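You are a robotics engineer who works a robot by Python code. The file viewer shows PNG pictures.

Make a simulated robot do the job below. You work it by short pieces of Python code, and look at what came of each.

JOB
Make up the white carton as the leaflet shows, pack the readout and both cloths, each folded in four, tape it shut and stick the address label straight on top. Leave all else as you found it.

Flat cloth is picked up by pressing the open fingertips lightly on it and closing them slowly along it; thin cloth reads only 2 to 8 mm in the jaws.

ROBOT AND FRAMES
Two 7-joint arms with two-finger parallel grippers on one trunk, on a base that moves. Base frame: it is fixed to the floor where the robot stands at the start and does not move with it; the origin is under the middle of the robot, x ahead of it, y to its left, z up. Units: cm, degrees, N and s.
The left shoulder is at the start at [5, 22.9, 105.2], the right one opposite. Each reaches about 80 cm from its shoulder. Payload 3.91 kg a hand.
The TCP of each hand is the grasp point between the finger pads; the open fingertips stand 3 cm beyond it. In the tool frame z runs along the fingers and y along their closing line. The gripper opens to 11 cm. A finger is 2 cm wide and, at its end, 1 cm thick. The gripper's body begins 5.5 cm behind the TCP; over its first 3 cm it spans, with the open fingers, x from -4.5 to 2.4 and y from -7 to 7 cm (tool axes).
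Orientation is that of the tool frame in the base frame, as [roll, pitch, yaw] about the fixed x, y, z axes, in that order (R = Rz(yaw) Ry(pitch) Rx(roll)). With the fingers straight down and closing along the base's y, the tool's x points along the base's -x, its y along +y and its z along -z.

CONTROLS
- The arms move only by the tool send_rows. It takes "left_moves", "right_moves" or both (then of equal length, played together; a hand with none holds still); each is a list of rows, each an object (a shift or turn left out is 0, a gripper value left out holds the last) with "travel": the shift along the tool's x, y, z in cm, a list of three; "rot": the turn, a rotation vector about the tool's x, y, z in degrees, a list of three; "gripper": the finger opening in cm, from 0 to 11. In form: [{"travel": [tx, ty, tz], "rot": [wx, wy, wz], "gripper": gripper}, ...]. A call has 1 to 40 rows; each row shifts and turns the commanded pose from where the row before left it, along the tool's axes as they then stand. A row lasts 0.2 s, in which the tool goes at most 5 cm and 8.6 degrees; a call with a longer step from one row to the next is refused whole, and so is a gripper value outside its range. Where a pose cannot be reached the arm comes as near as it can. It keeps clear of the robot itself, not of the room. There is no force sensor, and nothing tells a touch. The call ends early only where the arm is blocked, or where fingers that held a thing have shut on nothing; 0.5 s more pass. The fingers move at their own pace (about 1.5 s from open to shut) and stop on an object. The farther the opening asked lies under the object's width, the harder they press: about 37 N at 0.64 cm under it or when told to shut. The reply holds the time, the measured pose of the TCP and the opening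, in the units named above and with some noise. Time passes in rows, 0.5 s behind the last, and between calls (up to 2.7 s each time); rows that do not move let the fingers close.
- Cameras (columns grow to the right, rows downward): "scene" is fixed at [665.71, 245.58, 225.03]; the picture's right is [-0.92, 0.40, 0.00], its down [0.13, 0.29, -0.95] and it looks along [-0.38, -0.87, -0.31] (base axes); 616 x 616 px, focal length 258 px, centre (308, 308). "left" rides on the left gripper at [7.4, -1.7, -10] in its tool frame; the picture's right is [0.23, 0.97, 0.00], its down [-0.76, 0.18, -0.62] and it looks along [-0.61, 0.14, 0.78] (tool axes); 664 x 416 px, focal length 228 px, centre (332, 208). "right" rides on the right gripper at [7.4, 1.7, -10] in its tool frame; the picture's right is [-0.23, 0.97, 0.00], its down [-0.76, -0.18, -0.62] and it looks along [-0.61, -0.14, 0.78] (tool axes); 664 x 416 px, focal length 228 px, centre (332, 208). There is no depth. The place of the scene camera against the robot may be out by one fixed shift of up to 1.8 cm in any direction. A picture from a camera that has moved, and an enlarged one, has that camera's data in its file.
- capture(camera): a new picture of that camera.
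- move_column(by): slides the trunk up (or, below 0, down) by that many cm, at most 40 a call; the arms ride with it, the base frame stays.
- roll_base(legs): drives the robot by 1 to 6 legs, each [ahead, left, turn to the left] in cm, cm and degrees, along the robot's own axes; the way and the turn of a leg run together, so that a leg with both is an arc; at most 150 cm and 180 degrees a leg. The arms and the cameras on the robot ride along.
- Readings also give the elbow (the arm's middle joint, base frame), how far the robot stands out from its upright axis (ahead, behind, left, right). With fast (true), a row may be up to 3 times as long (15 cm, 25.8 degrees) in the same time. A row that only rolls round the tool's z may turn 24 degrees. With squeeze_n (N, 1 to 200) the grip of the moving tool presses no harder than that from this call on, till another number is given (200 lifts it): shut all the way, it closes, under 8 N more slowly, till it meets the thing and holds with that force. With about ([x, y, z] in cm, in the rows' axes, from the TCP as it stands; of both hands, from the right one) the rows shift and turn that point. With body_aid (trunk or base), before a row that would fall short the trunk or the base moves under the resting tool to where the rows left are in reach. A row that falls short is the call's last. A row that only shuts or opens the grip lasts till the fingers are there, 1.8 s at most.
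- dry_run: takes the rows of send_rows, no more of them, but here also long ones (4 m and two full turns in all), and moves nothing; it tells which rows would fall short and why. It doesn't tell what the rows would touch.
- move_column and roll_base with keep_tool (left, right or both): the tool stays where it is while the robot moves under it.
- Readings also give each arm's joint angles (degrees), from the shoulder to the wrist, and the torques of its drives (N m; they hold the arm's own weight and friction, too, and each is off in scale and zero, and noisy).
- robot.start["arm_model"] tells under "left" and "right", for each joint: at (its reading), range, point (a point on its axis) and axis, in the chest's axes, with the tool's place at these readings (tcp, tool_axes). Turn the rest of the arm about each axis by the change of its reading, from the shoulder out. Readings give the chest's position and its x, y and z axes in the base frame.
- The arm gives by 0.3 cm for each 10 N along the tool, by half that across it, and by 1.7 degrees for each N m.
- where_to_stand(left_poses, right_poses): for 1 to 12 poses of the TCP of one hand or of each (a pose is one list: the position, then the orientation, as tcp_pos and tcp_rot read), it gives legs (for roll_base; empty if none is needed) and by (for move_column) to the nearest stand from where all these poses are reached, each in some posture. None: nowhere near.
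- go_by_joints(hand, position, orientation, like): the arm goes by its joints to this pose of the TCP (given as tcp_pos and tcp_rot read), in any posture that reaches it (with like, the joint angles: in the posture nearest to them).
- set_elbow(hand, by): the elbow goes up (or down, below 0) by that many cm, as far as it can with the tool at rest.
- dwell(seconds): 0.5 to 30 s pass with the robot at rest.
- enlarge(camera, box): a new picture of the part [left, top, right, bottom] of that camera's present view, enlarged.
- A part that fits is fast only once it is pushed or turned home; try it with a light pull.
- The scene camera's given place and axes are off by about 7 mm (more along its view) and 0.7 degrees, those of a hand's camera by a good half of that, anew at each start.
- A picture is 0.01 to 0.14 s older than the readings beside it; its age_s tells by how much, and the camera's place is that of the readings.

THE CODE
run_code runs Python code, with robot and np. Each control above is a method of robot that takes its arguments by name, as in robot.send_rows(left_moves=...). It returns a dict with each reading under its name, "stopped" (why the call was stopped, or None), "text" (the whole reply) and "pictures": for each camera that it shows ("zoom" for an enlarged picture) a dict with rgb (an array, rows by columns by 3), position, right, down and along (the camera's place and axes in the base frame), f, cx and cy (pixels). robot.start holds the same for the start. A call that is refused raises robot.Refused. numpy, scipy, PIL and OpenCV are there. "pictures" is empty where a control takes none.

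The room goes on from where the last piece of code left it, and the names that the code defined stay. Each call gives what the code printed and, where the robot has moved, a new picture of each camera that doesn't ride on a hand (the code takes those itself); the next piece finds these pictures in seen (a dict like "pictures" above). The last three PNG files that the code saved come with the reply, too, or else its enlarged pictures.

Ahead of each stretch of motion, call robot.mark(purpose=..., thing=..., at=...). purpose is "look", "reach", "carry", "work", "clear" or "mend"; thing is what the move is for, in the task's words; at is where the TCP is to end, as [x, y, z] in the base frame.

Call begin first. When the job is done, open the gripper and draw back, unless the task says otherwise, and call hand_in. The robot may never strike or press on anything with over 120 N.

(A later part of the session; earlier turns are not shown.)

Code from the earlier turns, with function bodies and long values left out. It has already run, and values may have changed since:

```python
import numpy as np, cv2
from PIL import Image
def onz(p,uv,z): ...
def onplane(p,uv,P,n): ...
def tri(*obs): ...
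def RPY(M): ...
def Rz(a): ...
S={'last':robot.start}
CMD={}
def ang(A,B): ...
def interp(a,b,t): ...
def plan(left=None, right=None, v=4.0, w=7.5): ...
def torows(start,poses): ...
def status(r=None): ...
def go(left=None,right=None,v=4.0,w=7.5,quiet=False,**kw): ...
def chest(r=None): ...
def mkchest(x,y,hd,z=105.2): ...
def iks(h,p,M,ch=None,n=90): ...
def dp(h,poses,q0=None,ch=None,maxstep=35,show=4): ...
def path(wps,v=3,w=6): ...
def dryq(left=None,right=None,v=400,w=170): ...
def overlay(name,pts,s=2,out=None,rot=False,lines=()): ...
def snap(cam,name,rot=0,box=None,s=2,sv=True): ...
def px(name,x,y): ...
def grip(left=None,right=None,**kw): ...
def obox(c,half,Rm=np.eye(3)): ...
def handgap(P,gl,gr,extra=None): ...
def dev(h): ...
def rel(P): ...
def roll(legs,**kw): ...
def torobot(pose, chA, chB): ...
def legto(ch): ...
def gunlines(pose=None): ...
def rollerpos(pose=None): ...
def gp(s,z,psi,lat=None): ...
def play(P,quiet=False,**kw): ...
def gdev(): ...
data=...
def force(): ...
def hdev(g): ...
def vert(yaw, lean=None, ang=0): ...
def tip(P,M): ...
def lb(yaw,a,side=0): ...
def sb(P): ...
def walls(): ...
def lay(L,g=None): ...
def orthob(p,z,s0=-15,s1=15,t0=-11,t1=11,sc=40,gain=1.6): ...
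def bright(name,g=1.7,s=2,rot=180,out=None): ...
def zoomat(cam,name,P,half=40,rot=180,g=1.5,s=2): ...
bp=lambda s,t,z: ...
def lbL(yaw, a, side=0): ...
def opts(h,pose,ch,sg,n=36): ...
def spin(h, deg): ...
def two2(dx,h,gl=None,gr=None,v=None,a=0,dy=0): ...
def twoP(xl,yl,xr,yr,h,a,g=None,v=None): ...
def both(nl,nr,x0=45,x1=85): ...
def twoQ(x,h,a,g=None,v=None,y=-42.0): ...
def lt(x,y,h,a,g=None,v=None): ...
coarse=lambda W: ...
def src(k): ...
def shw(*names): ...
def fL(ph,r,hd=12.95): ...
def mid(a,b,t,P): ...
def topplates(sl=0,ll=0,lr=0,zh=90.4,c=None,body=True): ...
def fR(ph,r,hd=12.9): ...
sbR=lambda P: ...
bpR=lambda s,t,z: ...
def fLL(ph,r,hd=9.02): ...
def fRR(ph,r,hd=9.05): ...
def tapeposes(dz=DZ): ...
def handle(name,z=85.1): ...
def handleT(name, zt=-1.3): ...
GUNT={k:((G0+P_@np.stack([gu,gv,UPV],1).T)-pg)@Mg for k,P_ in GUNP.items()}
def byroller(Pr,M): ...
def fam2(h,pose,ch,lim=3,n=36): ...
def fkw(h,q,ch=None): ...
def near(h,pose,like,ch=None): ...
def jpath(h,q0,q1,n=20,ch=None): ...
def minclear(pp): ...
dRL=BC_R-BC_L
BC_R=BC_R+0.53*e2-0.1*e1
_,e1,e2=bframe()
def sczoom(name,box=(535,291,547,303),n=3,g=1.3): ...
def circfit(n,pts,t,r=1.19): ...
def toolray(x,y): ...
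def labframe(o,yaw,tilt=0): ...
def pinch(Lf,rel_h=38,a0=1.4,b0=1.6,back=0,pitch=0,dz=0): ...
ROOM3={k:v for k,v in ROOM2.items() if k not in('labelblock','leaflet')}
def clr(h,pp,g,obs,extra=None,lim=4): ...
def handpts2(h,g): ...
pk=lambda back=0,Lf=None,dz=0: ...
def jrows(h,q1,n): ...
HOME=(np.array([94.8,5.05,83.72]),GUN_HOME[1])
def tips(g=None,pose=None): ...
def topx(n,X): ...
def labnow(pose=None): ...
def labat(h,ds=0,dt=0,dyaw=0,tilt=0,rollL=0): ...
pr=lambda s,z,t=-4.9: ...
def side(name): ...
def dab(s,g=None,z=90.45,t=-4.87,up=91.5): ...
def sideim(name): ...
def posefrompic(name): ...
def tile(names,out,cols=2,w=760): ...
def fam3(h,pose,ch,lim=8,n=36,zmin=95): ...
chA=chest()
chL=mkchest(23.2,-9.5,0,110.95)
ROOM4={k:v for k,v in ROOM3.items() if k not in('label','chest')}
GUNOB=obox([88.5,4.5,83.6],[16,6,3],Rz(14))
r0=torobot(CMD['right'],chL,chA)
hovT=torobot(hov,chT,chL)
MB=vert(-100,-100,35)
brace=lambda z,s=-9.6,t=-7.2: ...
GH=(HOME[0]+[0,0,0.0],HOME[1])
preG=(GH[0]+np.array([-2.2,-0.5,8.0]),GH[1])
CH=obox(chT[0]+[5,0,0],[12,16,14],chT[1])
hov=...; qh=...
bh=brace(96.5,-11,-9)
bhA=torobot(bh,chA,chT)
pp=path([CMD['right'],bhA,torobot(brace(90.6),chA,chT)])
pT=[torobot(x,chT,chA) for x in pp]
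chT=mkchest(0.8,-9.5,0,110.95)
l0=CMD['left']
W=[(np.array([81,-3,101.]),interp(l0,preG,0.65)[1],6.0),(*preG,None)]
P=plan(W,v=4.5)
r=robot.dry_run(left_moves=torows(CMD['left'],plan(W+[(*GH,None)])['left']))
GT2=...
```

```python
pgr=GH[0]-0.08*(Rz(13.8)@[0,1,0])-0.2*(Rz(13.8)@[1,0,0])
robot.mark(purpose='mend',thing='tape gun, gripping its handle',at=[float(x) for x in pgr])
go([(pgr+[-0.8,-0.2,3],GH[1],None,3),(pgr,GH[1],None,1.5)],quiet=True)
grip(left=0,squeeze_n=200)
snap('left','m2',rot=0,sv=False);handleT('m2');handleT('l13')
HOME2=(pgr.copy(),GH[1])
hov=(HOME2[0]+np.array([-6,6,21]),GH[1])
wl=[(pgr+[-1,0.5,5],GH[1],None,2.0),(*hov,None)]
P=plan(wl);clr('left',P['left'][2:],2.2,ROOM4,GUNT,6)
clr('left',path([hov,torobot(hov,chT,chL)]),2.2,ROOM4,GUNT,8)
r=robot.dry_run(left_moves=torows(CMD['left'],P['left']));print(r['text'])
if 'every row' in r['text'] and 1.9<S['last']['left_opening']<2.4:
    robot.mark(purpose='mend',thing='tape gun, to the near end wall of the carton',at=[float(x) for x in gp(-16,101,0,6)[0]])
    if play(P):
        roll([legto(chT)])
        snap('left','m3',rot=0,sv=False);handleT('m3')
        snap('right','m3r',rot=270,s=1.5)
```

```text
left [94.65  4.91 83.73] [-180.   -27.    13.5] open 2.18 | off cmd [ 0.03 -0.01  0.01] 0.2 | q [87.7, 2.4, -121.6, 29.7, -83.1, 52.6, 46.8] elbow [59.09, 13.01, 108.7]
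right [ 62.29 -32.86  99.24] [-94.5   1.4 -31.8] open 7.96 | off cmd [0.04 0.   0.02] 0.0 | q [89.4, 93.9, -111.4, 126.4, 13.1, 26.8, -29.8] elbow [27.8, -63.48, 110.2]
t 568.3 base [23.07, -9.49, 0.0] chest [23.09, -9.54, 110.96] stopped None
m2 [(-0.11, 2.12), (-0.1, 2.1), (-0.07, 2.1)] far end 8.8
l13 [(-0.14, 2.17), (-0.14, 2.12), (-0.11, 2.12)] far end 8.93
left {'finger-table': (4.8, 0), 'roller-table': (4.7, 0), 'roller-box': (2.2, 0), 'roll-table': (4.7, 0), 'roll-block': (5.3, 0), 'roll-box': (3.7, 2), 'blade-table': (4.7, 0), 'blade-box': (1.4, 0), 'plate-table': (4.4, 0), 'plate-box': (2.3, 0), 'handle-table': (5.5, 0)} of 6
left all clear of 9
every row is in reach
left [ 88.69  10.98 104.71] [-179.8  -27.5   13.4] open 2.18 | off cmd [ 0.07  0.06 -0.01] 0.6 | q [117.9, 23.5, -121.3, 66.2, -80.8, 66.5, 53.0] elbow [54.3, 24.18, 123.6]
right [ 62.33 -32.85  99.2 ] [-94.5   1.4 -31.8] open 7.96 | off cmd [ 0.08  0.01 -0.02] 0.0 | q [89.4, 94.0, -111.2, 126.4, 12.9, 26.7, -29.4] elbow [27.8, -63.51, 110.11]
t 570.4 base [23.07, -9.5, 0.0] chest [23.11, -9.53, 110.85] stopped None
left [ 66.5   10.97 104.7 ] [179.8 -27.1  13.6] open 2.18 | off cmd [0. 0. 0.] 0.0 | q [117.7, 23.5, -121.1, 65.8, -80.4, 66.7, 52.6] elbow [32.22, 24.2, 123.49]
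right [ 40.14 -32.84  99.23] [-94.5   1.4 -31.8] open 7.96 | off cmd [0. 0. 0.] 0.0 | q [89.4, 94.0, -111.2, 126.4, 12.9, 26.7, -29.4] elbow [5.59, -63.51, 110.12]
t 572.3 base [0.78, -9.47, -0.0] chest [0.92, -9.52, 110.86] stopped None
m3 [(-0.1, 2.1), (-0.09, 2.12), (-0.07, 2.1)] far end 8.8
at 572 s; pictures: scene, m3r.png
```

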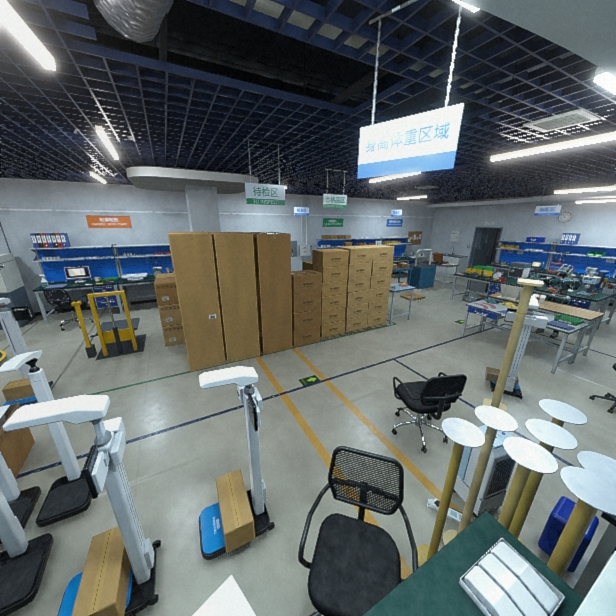

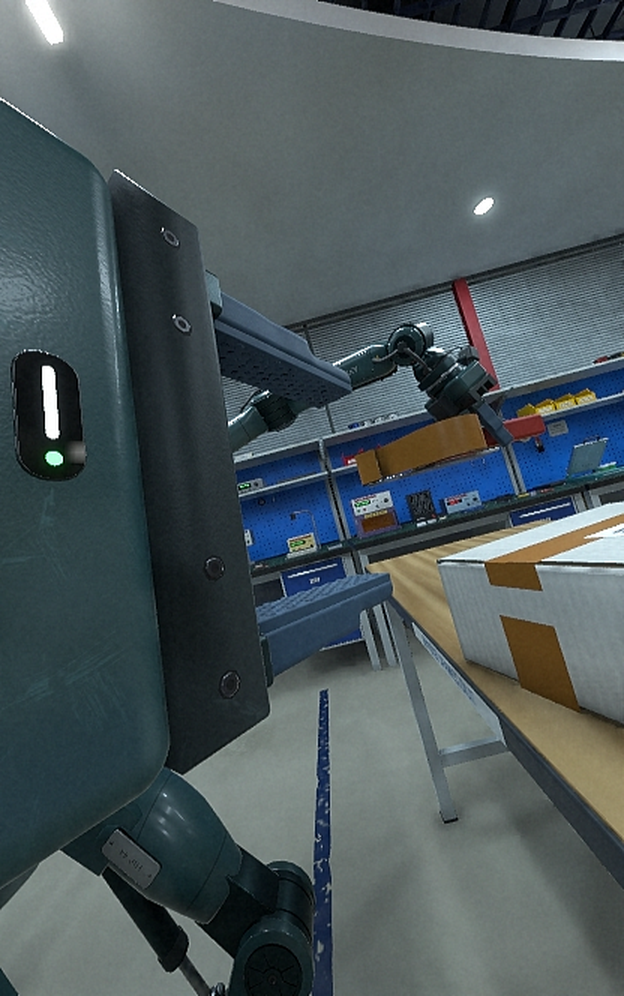

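```python
CH=obox(chest()[0]+[5,0,0],[12,16,14],chest()[1]);OB5=dict(ROOM4,chest=CH)
qn=np.array(S['last']['left_joint angles']);qr=np.array(S['last']['right_joint angles'])
def jrows2(h,q1,n,bump=None):
    q0=np.array(S['last'][h+'_joint angles']);b=np.zeros(7) if bump is None else np.array(bump,float)
    J=[fkw(h,q0*(1-t)+np.array(q1)*t+b*np.sin(np.pi*t)) for t in np.linspace(0,1,n+1)];e0=CMD[h][0]-J[0][0]
    return [(x[0]+e0*(1-i/n),x[1],None) for i,x in enumerate(J)][1:]
for rd in((-18,98,-8,3),(-18,100,-3,6)):
    q2,E2,m2=near('left',gp(*rd),[100,32,-105,122,-66,-42,-30])
    for bump in(None,[8,0,0,0,0,0,0]):
        WL=jrows2('left',q2,20,bump)
        print(rd,q2.round(),E2.round(),round(m2),[sb(rollerpos(x[:2])).round().tolist() for x in WL[3::4]]);clr('left',WL,2.2,OB5,GUNT,6)
bh=brace(95.0,-10.6,-8.6)
for like in([98,41,-105,81,-55,57,128],[85,45,-85,85,107,-62,-46]):
    q3,E3,m3=near('right',bh,like);WR=jrows2('right',q3,20)
    print(q3.round(),E3.round(),round(m3),[x[0].round().tolist() for x in WR[3::4]],max(ang(a[1],b[1]) for a,b in zip(WR,WR[1:])));clr('right',WR,4,OB5,None,5)
    P=plan(WL,WR,v=5,w=8.5);print(len(P['left']));handgap(P,2.2,6,GUNT)
    print(robot.dry_run(**{h+'_moves':torows(CMD[h],P[h]) for h in P})['text'])
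```

```text
(-18, 98, -8, 3) [ 103.   30. -108.  122.  -63.  -46.  -34.] [ 33.  27. 117.] 22 [[-8.0, 27.0, 98.0], [-8.0, 21.0, 93.0], [-10.0, 13.0, 91.0], [-14.0, 6.0, 93.0], [-18.0, 3.0, 98.0]]
left {'roller-box': (-1.3, 13), 'roll-box': (2.2, 10), 'blade-box': (1.2, 12), 'plate-box': (0.4, 11)} of 20
(-18, 98, -8, 3) [ 103.   30. -108.  122.  -63.  -46.  -34.] [ 33.  27. 117.] 22 [[-7.0, 26.0, 101.0], [-6.0, 20.0, 99.0], [-8.0, 12.0, 97.0], [-13.0, 6.0, 97.0], [-18.0, 3.0, 98.0]]
left {'roller-box': (3.1, 13), 'blade-box': (4.9, 12), 'plate-box': (5.7, 12)} of 20
(-18, 100, -3, 6) [ 104.   37. -104.  126.  -61.  -41.  -29.] [ 31.  31. 117.] 18 [[-9.0, 27.0, 98.0], [-9.0, 22.0, 94.0], [-11.0, 15.0, 92.0], [-15.0, 9.0, 95.0], [-18.0, 6.0, 100.0]]
left {'roller-box': (0.6, 13), 'roll-box': (4.1, 10), 'blade-box': (2.6, 12), 'plate-box': (2.5, 11)} of 20
(-18, 100, -3, 6) [ 104.   37. -104.  126.  -61.  -41.  -29.] [ 31.  31. 117.] 18 [[-8.0, 27.0, 102.0], [-7.0, 22.0, 100.0], [-9.0, 14.0, 98.0], [-14.0, 9.0, 98.0], [-18.0, 6.0, 100.0]]
left {'roller-box': (4.6, 13)} of 20
[ 102.   41. -107.   76.  -51.   62.  125.] [ 30. -51. 116.] 40 [[43.0, -31.0, 99.0], [46.0, -29.0, 98.0], [50.0, -28.0, 97.0], [54.0, -27.0, 97.0], [58.0, -26.0, 97.0]] 6.302702865769363
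right {'finger-box': (3.1, 18)} of 20
21
hand to hand (9.3, 20)
every row is in reach
[ 90.  42. -85.  76. 114. -70. -49.] [ 30. -52. 111.] 45 [[51.0, -37.0, 99.0], [58.0, -39.0, 98.0], [62.0, -38.0, 96.0], [62.0, -33.0, 95.0], [58.0, -26.0, 97.0]] 6.535316954021533
right {'finger-box': (2.3, 18)} of 20
21
hand to hand (9.3, 20)
every row is in reach
at 572 s; pictures: scene
```

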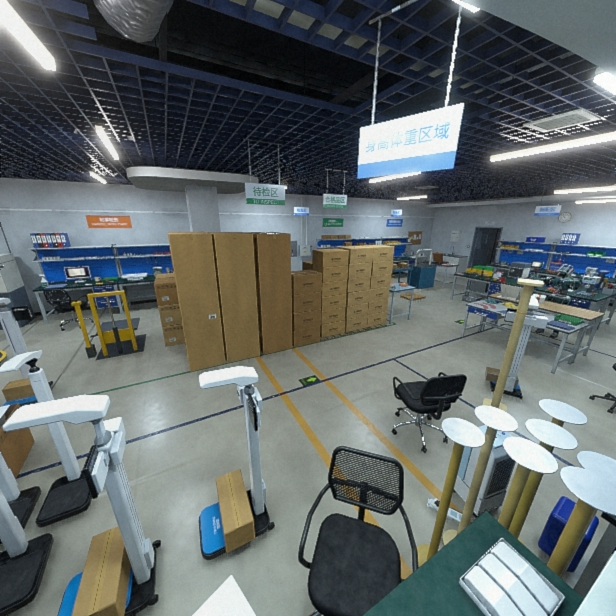

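```python
q2,E2,m2=near('left',gp(-18,98,-8,3),[100,32,-105,122,-66,-42,-30]);WL=jrows2('left',q2,20,[11,0,0,0,0,0,0])
q3,E3,m3=near('right',bh,[98,41,-105,81,-55,57,128]);WR=jrows2('right',q3,20);WR[3]=(*WR[3][:2],3.5)
clr('left',WL,2.2,OB5,GUNT,6)
ext=[gp(-16.3,92,-12)+(None,),gp(-14,85.6,-12)+(None,),gp(-14,90.5,-14)+(None,),gp(-12,92,-22)+(None,),gp(-8.7,91.4,-55)+(None,)]
P2=plan(WL+ext,WR+[(*brace(90.5),None)],400,170)
r=robot.dry_run(**{h+'_moves':torows(CMD[h],P2[h]) for h in P2});print(r['text'])
P3=plan(WL+ext,WR+[(*brace(90.5),None)],3,6);handgap(P3,2.2,3.5,GUNT);clr('left',P3['left'],2.2,{k:v for k,v in OB5.items() if k!='box'},GUNT,8)
if 'every row' in r['text']:
    P=plan(WL,WR,v=5,w=8.5)
    robot.mark(purpose='mend',thing='tape gun, to the near end wall; the right hand steadies the carton',at=[float(x) for x in gp(-15.5,85.8,-12)[0]])
    play(P);gdev()
    snap('right','m4r',rot=0);snap('left','m4',rot=0,sv=False);handleT('m4')
```

```text
left {'roller-box': (4.9, 15)} of 20
every row is in reach
hand to hand (1.5, 44)
left {'roller-table': (3.6, 40), 'roll-table': (6.6, 50), 'blade-table': (5.4, 40), 'plate-table': (6.5, 40)} of 51
left [ 40.14 -18.11 117.42] [-17.2 -62.  127. ] open 2.18 | off cmd [ 0.02  0.04 -0.04] 0.2 | q [46.1, 17.8, -48.9, 122.4, -145.7, 12.7, 13.8] elbow [28.41, 21.41, 91.09]
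right [ 57.98 -25.8   97.46] [-179.7   34.9  -99.7] open 3.54 | off cmd [-0.02 -0.03 -0.  ] 0.3 | q [113.4, 36.9, -125.8, 76.6, -34.4, 54.9, 116.3] elbow [30.0, -49.69, 120.1]
t 578.3 base [0.73, -9.47, -0.0] chest [0.89, -9.52, 110.93] stopped None
roller [-17.97   3.07  97.97] dev [ 0.03  0.07 -0.04] rot about e1,e2,z [0.08 0.03 0.13] torq [8.36, -1.92, 5.77, 3.2, -0.37, -1.54, 0.22]
m4 [(-0.19, 1.97), (-0.21, 1.82), (-0.21, 1.85)] far end 8.88
at 578 s; pictures: scene, m4r.png
```

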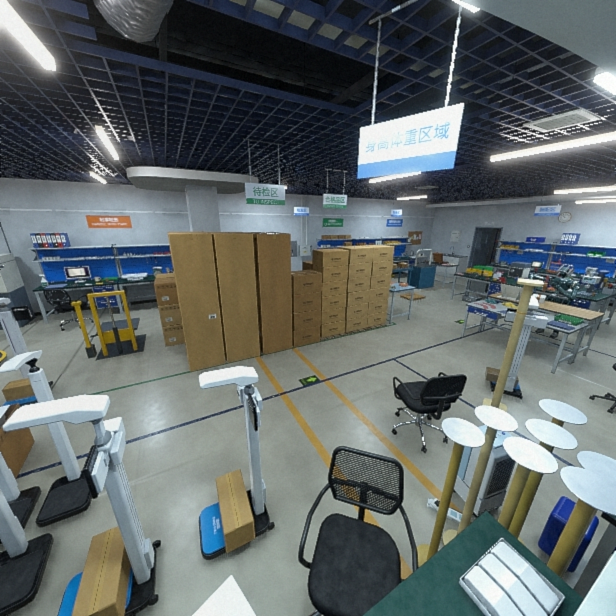

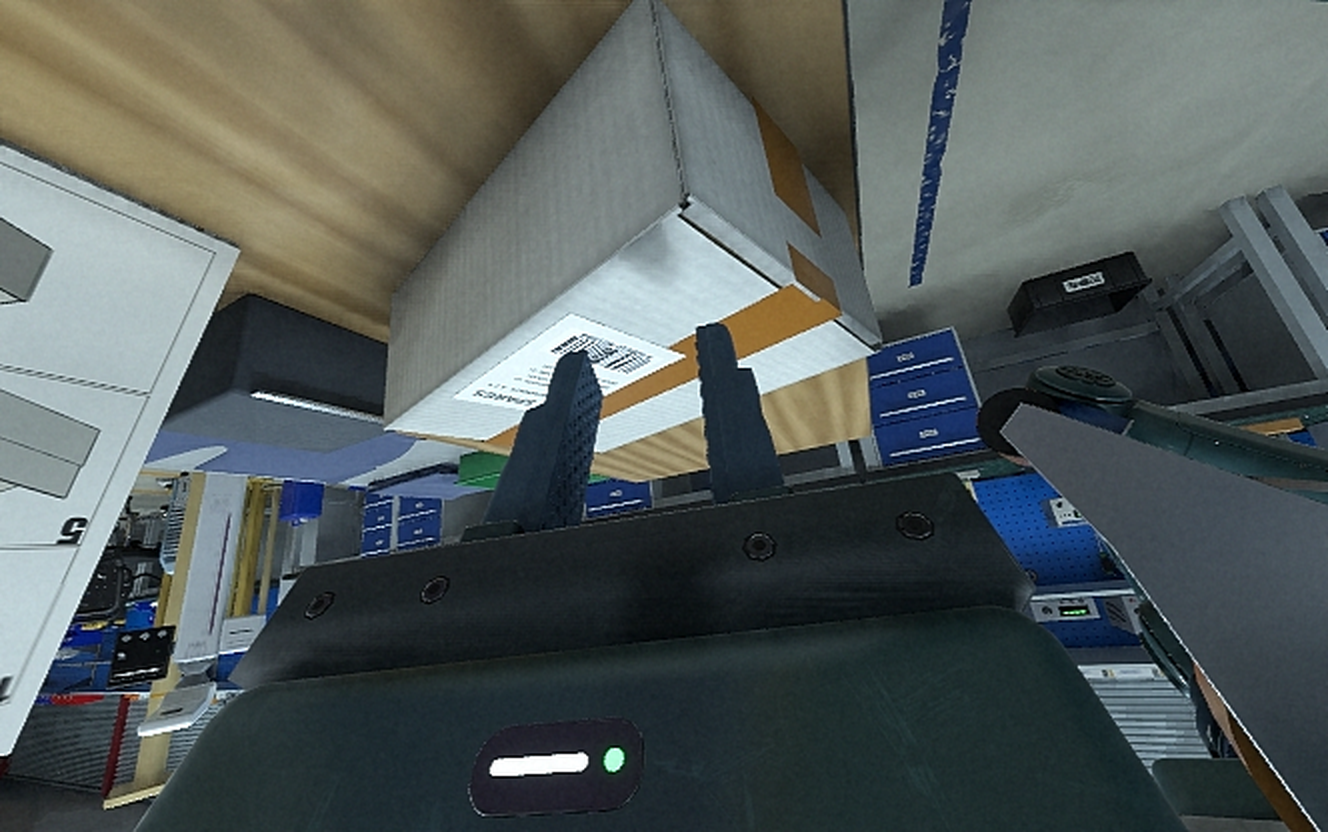

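```python
def fam4(h,pose,n=72,z=(84,112)):
    Q,E,mg=iks(h,*pose,None,n=n)
    for sg in(1,-1):
        for i in [i for i in np.argsort(E[:,2]) if np.sign(Q[i,5])==sg and z[0]<E[i,2]<z[1] and Q[i,1]<100][::2]: print('    ',np.round(Q[i]),np.round(E[i]),round(mg[i]))
for q in(CMD['left'],gp(-14,85.6,-12),gp(-8.7,91.4,-55)):
    print(q[0]);fam4('left',q)
snap('right','m4z',0,box=[320,40,460,190]);snap('right','m4y',0,box=[470,170,664,330])
overlay('m4y',[],lines=[l+dRL for l in gunlines()],out='o1')
```

```text
[ 40.12 -18.15 117.46]
     [  31.    0.  -33.  122. -118.   32.  -29.] [23. 12. 85.] 22
     [  36.    7.  -38.  122. -121.   24.  -20.] [25. 16. 87.] 22
     [  42.   14.  -44.  122. -131.   17.   -4.] [27. 19. 89.] 22
     [  49.   20.  -51.  122. -156.   11.   26.] [29. 22. 92.] 8
     [ 60.  27. -64. 122. 144.  13.  94.] [31. 26. 98.] 20
     [ 70.  30. -73. 122. 126.  19. 117.] [ 32.  27. 102.] 22
     [ 79.  32. -83. 122. 119.  27. 129.] [ 33.  28. 106.] 22
     [ 89.  32. -93. 122. 117.  34. 138.] [ 33.  28. 111.] 22
     [ 31.   0. -33. 122.  62. -32. 151.] [23. 12. 85.] 21
     [ 36.   7. -38. 122.  59. -24. 160.] [25. 16. 87.] 12
     [  49.   20.  -51.  122.   24.  -11. -154.] [29. 22. 92.] 18
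     [  56.   24.  -59.  122.  -19.  -11. -106.] [31. 25. 96.] 22
     [ 65.  28. -68. 122. -47. -16. -72.] [ 32.  26. 100.] 22
     [ 74.  31. -78. 122. -58. -23. -56.] [ 33.  28. 104.] 22
     [ 84.  32. -88. 122. -62. -30. -46.] [ 33.  28. 108.] 22
[ 43.8  -20.24 104.53]
     [ 27.   9. -43. 105. -59.  21. -96.] [21. 17. 84.] 32
     [  32.   14.  -50.  105.  -37.   15. -113.] [23. 20. 86.] 37
     [  39.   19.  -58.  105.    0.   13. -146.] [26. 22. 88.] 26
     [ 55.  25. -77. 105.  59.  21. 166.] [30. 25. 95.] 6
     [ 63.  26. -87. 105.  72.  29. 158.] [32. 25. 98.] 14
     [ 72.  26. -97. 105.  81.  37. 154.] [ 33.  25. 102.] 18
     [  80.   24. -107.  105.   88.   45.  153.] [ 34.  24. 105.] 19
     [  88.   21. -116.  105.   94.   53.  153.] [ 35.  23. 109.] 19
     [ 27.   9. -43. 105. 121. -21.  84.] [21. 17. 84.] 32
     [ 32.  14. -50. 105. 143. -15.  67.] [23. 20. 86.] 21
     [  43.   21.  -63.  105. -159.  -13.   17.] [27. 23. 90.] 5
     [  50.   24.  -72.  105. -130.  -18.   -8.] [29. 24. 93.] 34
     [  59.   26.  -82.  105. -113.  -25.  -19.] [31. 25. 96.] 39
     [  67.   26.  -92.  105. -103.  -33.  -24.] [ 32.  25. 100.] 39
     [  76.   25. -102.  105.  -95.  -41.  -26.] [ 34.  25. 104.] 39
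     [  84.   23. -111.  105.  -89.  -49.  -27.] [ 35.  24. 107.] 36
     [  92.   20. -120.  105.  -83.  -57.  -26.] [ 36.  22. 111.] 27
[ 38.76 -22.24  99.71]
     [  28.   12.  -47.  104.  -66.   36. -129.] [22. 18. 85.] 35
     [  34.   17.  -54.  104.  -53.   29. -137.] [24. 21. 87.] 35
     [  41.   21.  -63.  104.  -36.   24. -149.] [26. 23. 89.] 23
     [  49.   24.  -72.  104.  -12.   20. -169.] [28. 24. 92.] 3
     [ 62.  26. -87. 104.  28.  22. 158.] [31. 25. 97.] 14
     [ 70.  25. -97. 104.  48.  27. 143.] [ 33.  25. 101.] 29
     [  78.   24. -107.  104.   62.   34.  134.] [ 34.  24. 105.] 38
     [  86.   21. -116.  104.   72.   41.  129.] [ 35.  23. 108.] 31
     [  93.   17. -125.  104.   80.   49.  126.] [ 36.  21. 112.] 22
     [ 28.  12. -47. 104. 114. -36.  51.] [22. 18. 85.] 35
     [ 34.  17. -54. 104. 127. -29.  43.] [24. 21. 87.] 37
     [ 41.  21. -63. 104. 144. -24.  31.] [26. 23. 89.] 20
     [  62.   26.  -87.  104. -152.  -22.  -22.] [31. 25. 97.] 12
     [  70.   25.  -97.  104. -132.  -27.  -37.] [ 33.  25. 101.] 32
     [  78.   24. -107.  104. -118.  -34.  -46.] [ 34.  24. 105.] 40
     [  86.   21. -116.  104. -108.  -41.  -51.] [ 35.  23. 108.] 31
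     [  93.   17. -125.  104. -100.  -49.  -54.] [ 36.  21. 112.] 22
at 578 s; pictures: m4z.png, m4y.png, o1.png
```

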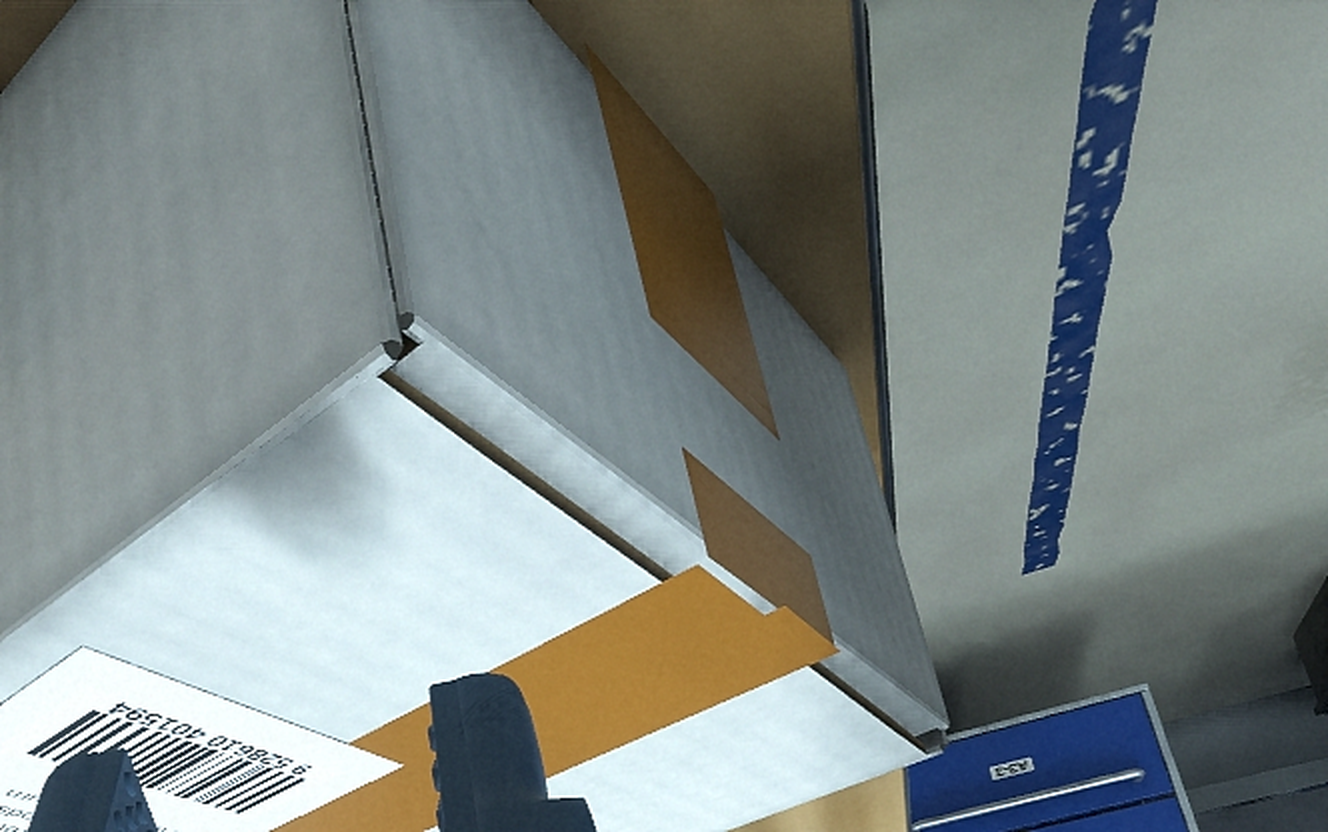

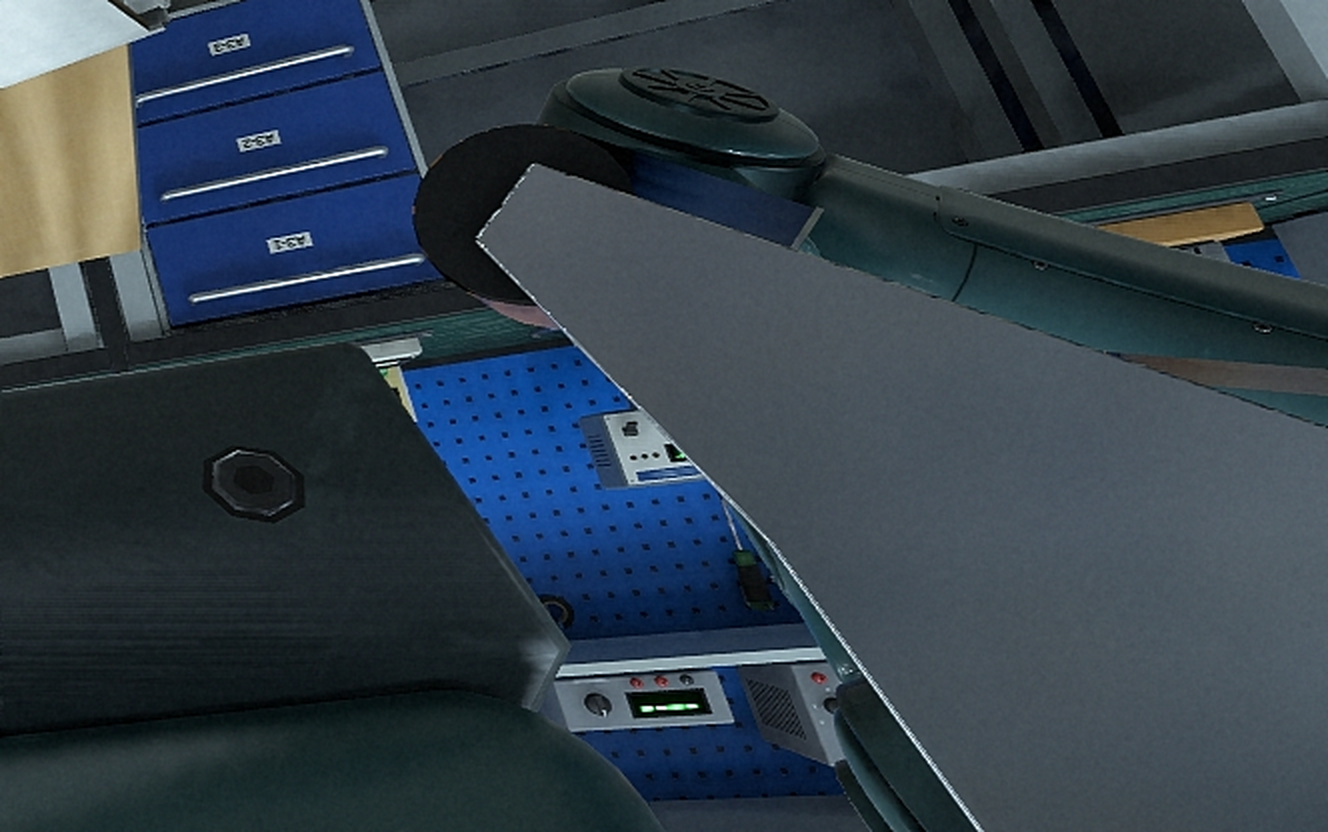

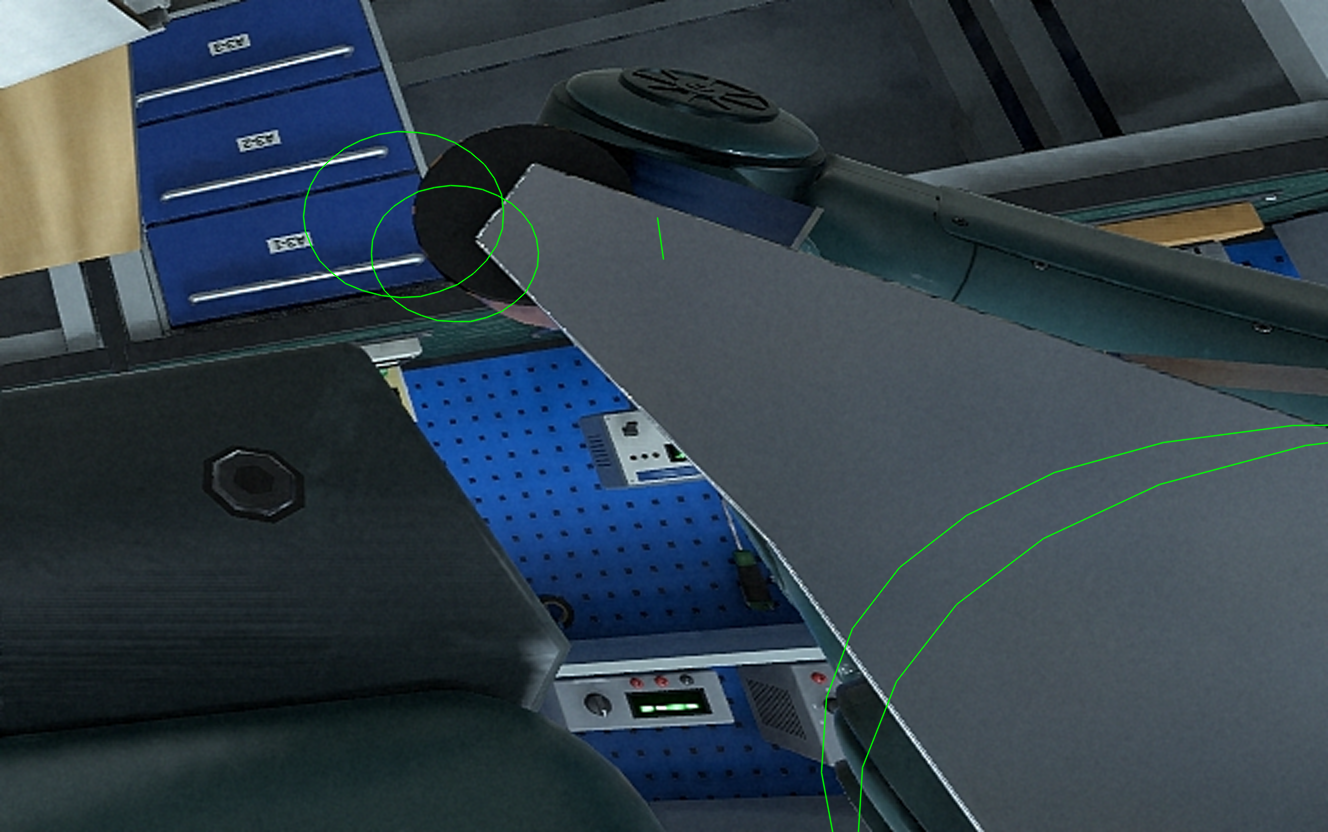

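```python
n='m4z'
print('tape top corners',[sbR(onz(*px(n,*q),91.1)) for q in((698,565),(768,615),(785,606),(838,651))])
print('label corners',[sbR(onz(*px(n,*q),91.1)) for q in((83,646),(403,765))])
print('flap end',[sbR(onz(*px(n,*q),91.05)) for q in((380,376),(660,580),(808,668),(925,752))])
print('wall top',[sbR(onz(*px(n,*q),90.6)) for q in((414,318),(700,535),(946,718))])
print('tri with nw1',[(sbR(x[0]),x[1]) for x in(tri(px(n,682,448),px('nw1',508,462)),tri(px(n,808,552),px('nw1',282,437)),tri(px(n,651,316),px('nw1',556,613)),tri(px(n,780,440),px('nw1',321,566)),tri(px(n,403,765),px('nw1',680,236)))])
n='m4y'
pts=[(414,205),(425,170),(460,140),(500,127),(540,125),(580,137),(610,160),(630,190),(420,240),(445,275),(480,296),(520,303)]
for t in(0.0,0.6,1.2,1.8):
    Pp=np.array([sbR(onplane(*px(n,*q),BC_R+t*e2,e2))[[0,2]] for q in pts])
    A=np.c_[2*Pp,np.ones(len(Pp))];x=np.linalg.lstsq(A,(Pp**2).sum(1),rcond=None)[0];r_=np.sqrt(x[2]+x[0]**2+x[1]**2)
    e1a=np.array([sbR(onplane(*px(n,*q),BC_R+(t-0.3)*e2,e2))[[0,2]] for q in((534,164),(1328,427),(477,238),(765,540),(982,832))])
    d=e1a[1]-e1a[0];d2=e1a[3]-e1a[2]
    print(t,'centre',x[:2].round(2),'r',round(r_,2),'res',np.abs(np.linalg.norm(Pp-x[:2],axis=1)-r_).max().round(2),'blade',sbR(onplane(*px(n,822,209),BC_R+(t+0.1)*e2,e2)),'back edge',np.degrees(np.arctan2(*d)).round(1),'front edge',np.degrees(np.arctan2(*d2)).round(1))
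print('model L',rel(rollerpos()),'model in R',sbR(rollerpos()+dRL),dRL)
for n,E1 in(('r27',[(823,317),(150,658)]),('r28',[(823,292),(480,818)])):
    a=np.array([sbR(onplane(*px(n,*q),BC_R-2.4*e2,e2))[[0,2]] for q in E1]);print(n,a,np.degrees(np.arctan2(*(a[1]-a[0]))).round(1))
```

```text
tape top corners [array([-13.82,  -2.53,  91.1 ]), array([-13.87,  -0.14,  91.1 ]), array([-14.18,  -0.17,  91.1 ]), array([-14.14,   2.19,  91.1 ])]
label corners [array([-6.56, -8.52, 91.1 ]), array([-6.6 , -0.87, 91.1 ])]
flap end [array([-13.24,  -9.31,  91.05]), array([-13.2 ,  -2.56,  91.05]), array([-13.49,   2.46,  91.05]), array([-13.54,   8.74,  91.05])]
wall top [array([-13.8 ,  -9.27,  90.6 ]), array([-13.93,  -2.46,  90.6 ]), array([-14.2 ,   8.43,  90.6 ])]
tri with nw1 [(array([-14.17,  -2.97,  89.45]), [0.04, 0.04]), (array([-14.27,   1.7 ,  89.42]), [0.1, 0.1]), (array([-14.2 ,  -3.03,  87.03]), [0.04, 0.04]), (array([-14.26,   1.72,  86.97]), [0.05, 0.05]), (array([-7.08, -1.41, 91.51]), [0.11, 0.11])]
0.0 centre [-19.28  98.41] r 1.16 res 0.03 blade [-21.96   0.1   99.13] back edge -49.4 front edge -21.9
0.6 centre [-19.26  98.32] r 1.19 res 0.04 blade [-22.02   0.7   99.07] back edge -49.4 front edge -21.9
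1.2 centre [-19.23  98.23] r 1.23 res 0.04 blade [-22.08   1.3   99.  ] back edge -49.5 front edge -21.8
1.8 centre [-19.21  98.14] r 1.26 res 0.04 blade [-22.14   1.9   98.93] back edge -49.5 front edge -21.9
model L [-17.97   3.07  97.97] model in R [-17.97   3.07  97.97] [0.47 0.31 0.  ]
r27 [[14.14 85.46]
 [16.1  96.04]] 10.5
r28 [[14.41 84.94]
 [12.96 95.81]] -7.6
at 578 s; pictures: none, as the robot has not moved
```

```python
LAT=-0.1
BRP=lambda z: brace(z,-10.0,-6.9)
WL=[gp(-16.5,91.5,-9)+(None,2.5),gp(-15.8,88,-10)+(None,2.0),gp(-15.0,86.0,-10)+(None,1.0)]
WR=[(*brace(93,-10.2,-7.3),2.8,1.0),(*BRP(91.9),None,0.6),(*BRP(91.25),None,0.35)]
fut=[gp(-13.1,86,-10),gp(-13.1,90.5,-12),gp(-11.5,91.6,-22),gp(-8.4,91.6,-40),gp(-8.4,91.6,-56)]
pp=path([w[:2] for w in WL]+fut,1,4)
handgap({'left':[(p+dRL,M) for p,M in pp],'right':[BRP(91.6)]*len(pp)},2.2,2.8,GUNT)
P=plan(WL,WR);clr('left',P['left'],2.2,OB5,GUNT,3)
r=robot.dry_run(**{h+'_moves':torows(CMD[h],P[h]) for h in P});print(r['text'])
if 'every row' in r['text']:
    robot.mark(purpose='mend',thing='tape, a second run up the near end wall',at=[float(x) for x in gp(-13.2,86,-10)[0]])
    play(P);gdev();print(dev('right'))
    snap('right','m5',0,box=[320,40,520,220])
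```

```text
hand to hand (1.7, 12)
left {'roller-box': (1.3, 7)} of 8
every row is in reach
left [ 43.39 -20.17 105.05] [-21.8 -61.3 131. ] open 2.18 | off cmd [-0.03  0.01 -0.15] 0.3 | q [45.3, 22.3, -65.8, 106.6, -140.2, -13.3, 0.9] elbow [27.3, 23.41, 90.8]
right [ 57.86 -23.97  94.13] [-179.7   35.1  -99.7] open 2.86 | off cmd [-0.07  0.01  0.42] 0.3 | q [109.8, 34.9, -126.0, 77.2, -34.9, 50.2, 116.3] elbow [31.01, -48.91, 118.71]
t 580.3 base [0.91, -9.67, -0.0] chest [0.84, -9.51, 110.89] stopped None
roller [-14.93  -0.05  85.89] dev [ 0.07  0.05 -0.11] rot about e1,e2,z [ 0.05 -0.27  0.08] torq [8.36, -1.85, 7.32, 4.5, -0.08, -1.54, 0.06]
[-0.07  0.01  0.42]
at 580 s; pictures: scene, m5.png
```

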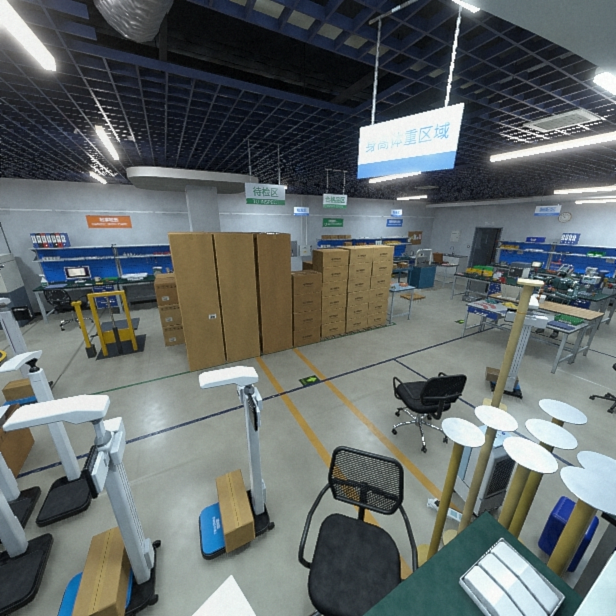

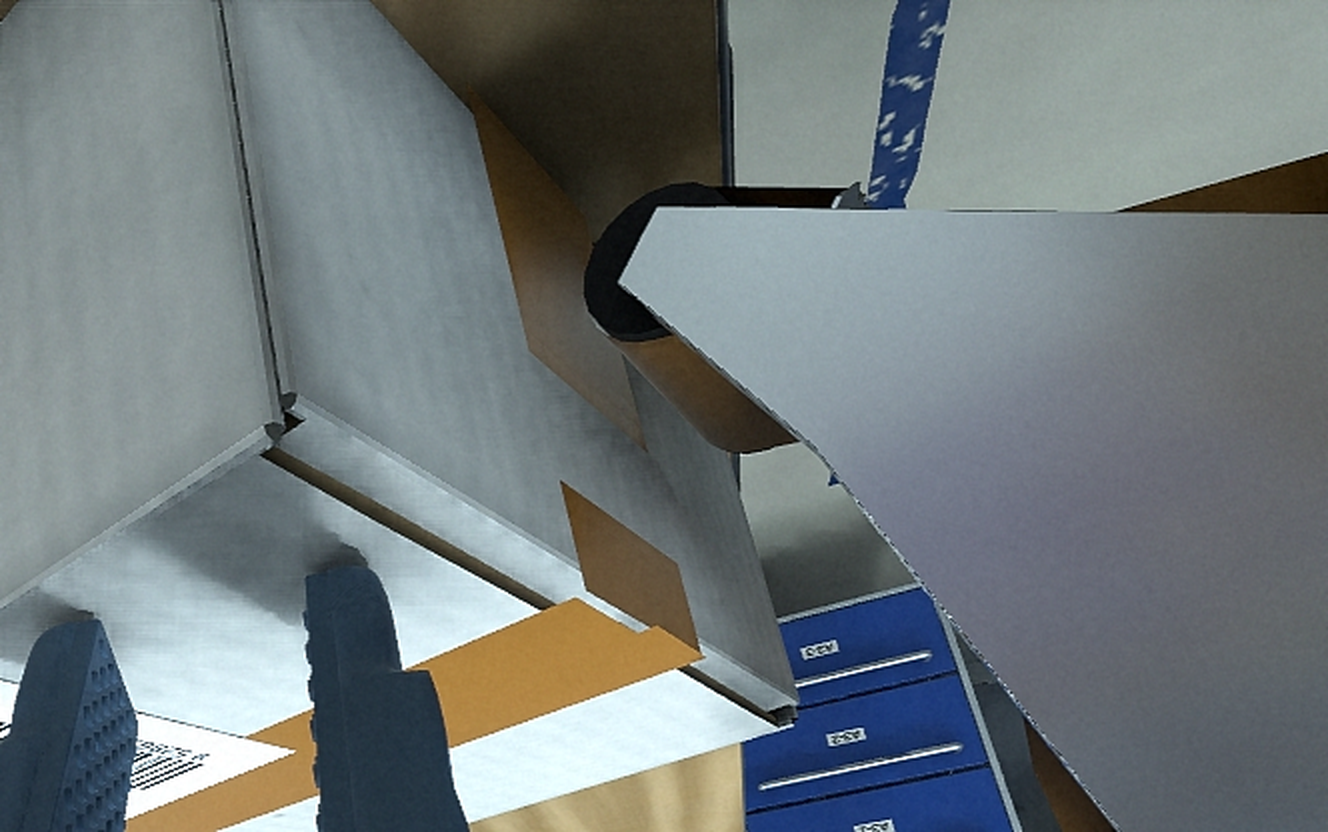

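```python
def rollerfit(n,pts,t=-2.6):
    Pp=np.array([sbR(onplane(*px(n,*q),BC_R+t*e2,e2))[[0,2]] for q in pts])
    A=np.c_[2*Pp,np.ones(len(Pp))];x=np.linalg.lstsq(A,(Pp**2).sum(1),rcond=None)[0];return x[:2].round(2),round(np.sqrt(x[2]+x[0]**2+x[1]**2),2)
n='m5'
print('tape corners',[sbR(onz(*px(n,*q),91.1)) for q in((578,598),(641,633),(656,626),(704,658))])
for t in(-2.3,-2.6,-2.9):
    print(t,rollerfit(n,[(585,290),(590,255),(605,228),(635,198),(665,186),(700,183),(597,320),(625,340),(660,338)],t),'wall',[sbR(onplane(*px(n,*q),BC_R+t*e2,e2))[[0,2]] for q in((470,88),(528,347),(561,481),(584,590))])
r=robot.set_elbow(hand='left',by=11);S['last']=r;status();gdev()
```

```text
tape corners [array([-13.83,  -2.53,  91.1 ]), array([-13.87,  -0.17,  91.1 ]), array([-14.16,  -0.23,  91.1 ]), array([-14.12,   2.18,  91.1 ])]
-2.3 (array([-16.23,  86.13]), np.float64(1.27)) wall [array([-13.93,  80.47]), array([-13.88,  86.27]), array([-13.9 ,  88.93]), array([-13.86,  90.9 ])]
-2.6 (array([-16.29,  86.36]), np.float64(1.25)) wall [array([-14.04,  80.81]), array([-13.99,  86.5 ]), array([-14.01,  89.11]), array([-13.97,  91.04])]
-2.9 (array([-16.36,  86.59]), np.float64(1.22)) wall [array([-14.15,  81.15]), array([-14.1 ,  86.73]), array([-14.12,  89.28]), array([-14.08,  91.18])]
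left [ 43.43 -20.14 105.1 ] [-21.8 -61.2 131. ] open 2.18 | off cmd [ 0.01  0.04 -0.1 ] 0.3 | q [71.0, 26.3, -95.0, 106.6, -96.4, -35.3, -27.0] elbow [32.91, 25.31, 101.3]
right [ 57.86 -23.97  94.13] [-179.7   35.1  -99.7] open 2.86 | off cmd [-0.07  0.01  0.42] 0.3 | q [109.9, 35.0, -126.0, 77.2, -34.8, 50.3, 116.4] elbow [31.0, -48.89, 118.58]
t 581.9 base [0.92, -9.67, -0.0] chest [0.82, -9.51, 110.8] stopped None
roller [-14.87  -0.07  85.94] dev [ 0.13  0.03 -0.06] rot about e1,e2,z [-0.04 -0.31  0.08] torq [9.22, -1.41, 8.77, 2.55, -0.75, -1.62, 0.18]
at 582 s; pictures: scene
```

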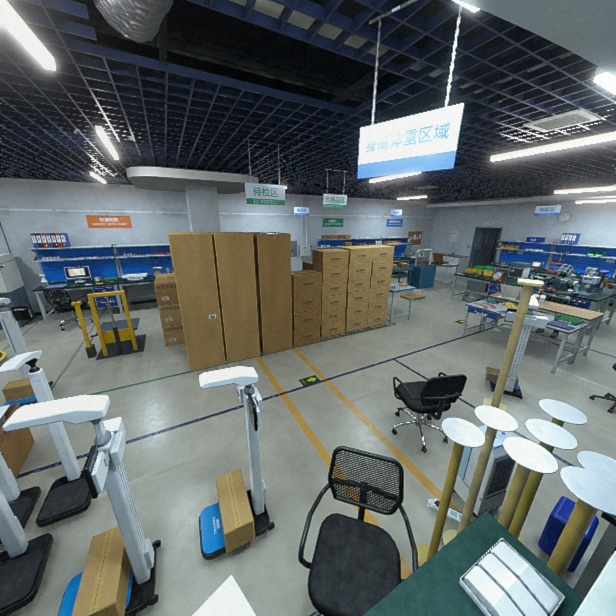

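```python
data['R44']=(S['last']['left_joint angles'],S['last']['left_joint torques'])
go([gp(-13.1,85.7,-10)+(None,0.7)],quiet=True);gdev();force()
snap('right','m6',0,box=[320,40,520,220])
```

```text
roller [-13.75  -0.17  85.41] dev [-0.65 -0.07 -0.29] rot about e1,e2,z [-0.06  1.39 -0.14] torq [10.31, 0.68, 8.99, 0.96, -0.83, -1.46, -0.36]
force [-3.  -1.9  0. ]
at 583 s; pictures: scene, m6.png
```

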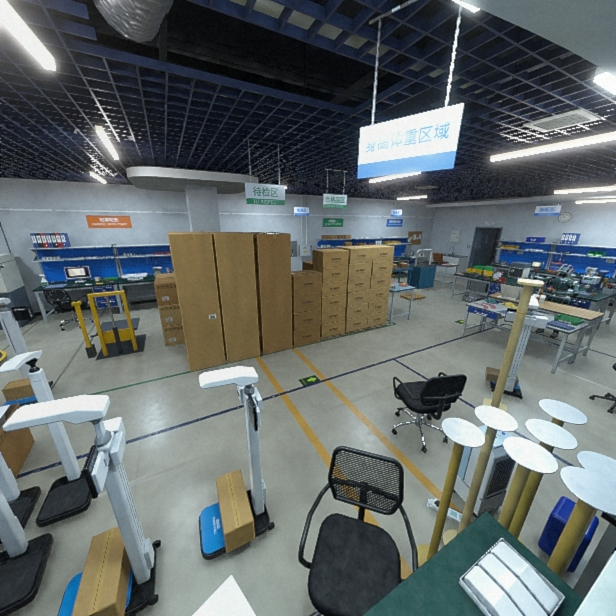

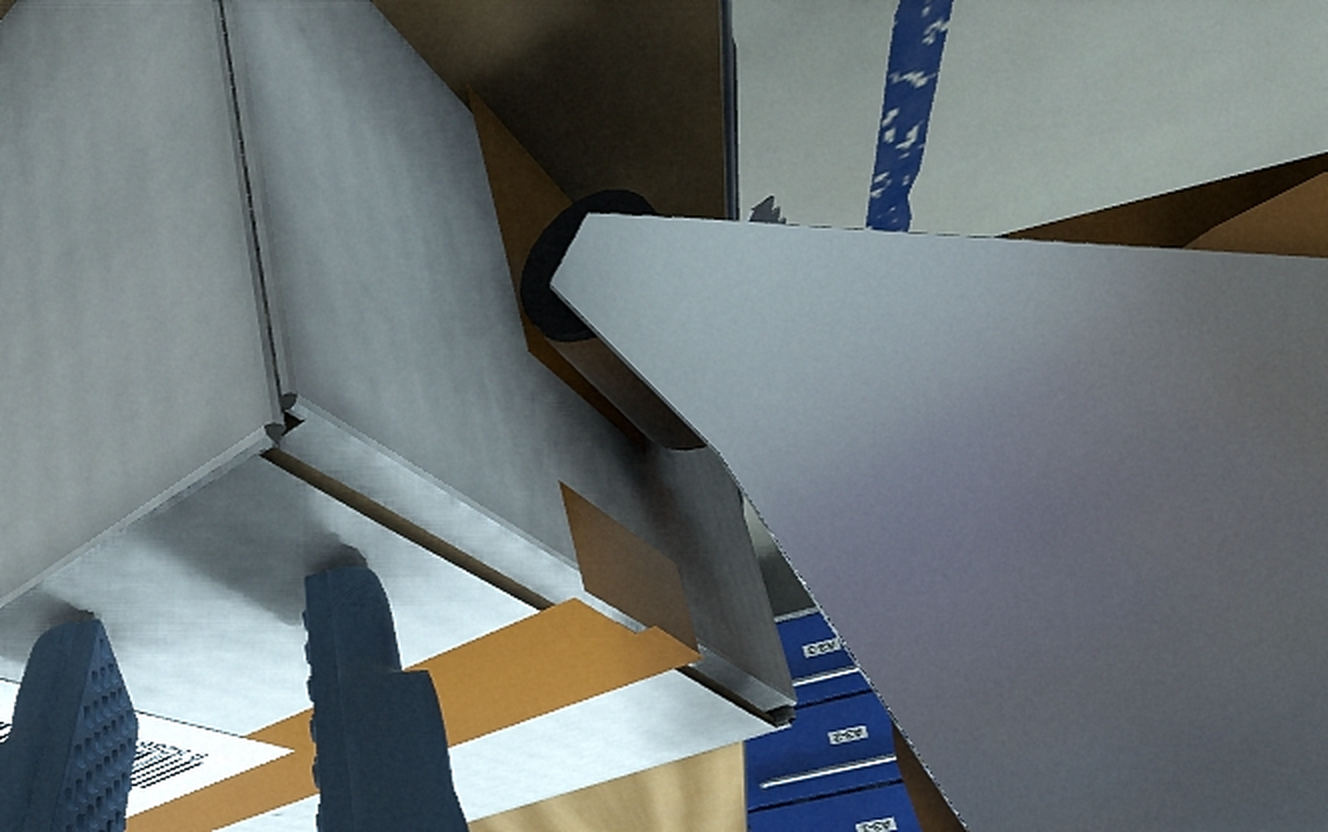

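```python
go([gp(-12.95,86.4,-10)+(None,0.7),gp(-12.95,89.4,-10)+(None,0.6)],quiet=True);gdev();force()
snap('right','m7',0,box=[320,40,520,220])
```

```text
roller [-13.68  -0.1   89.01] dev [-0.73 -0.   -0.39] rot about e1,e2,z [-0.    1.56 -0.17] torq [10.69, 1.73, 9.71, 1.03, -1.09, -1.68, -0.41]
force [-3.  -4.6 -2.3]
at 585 s; pictures: scene, m7.png
```

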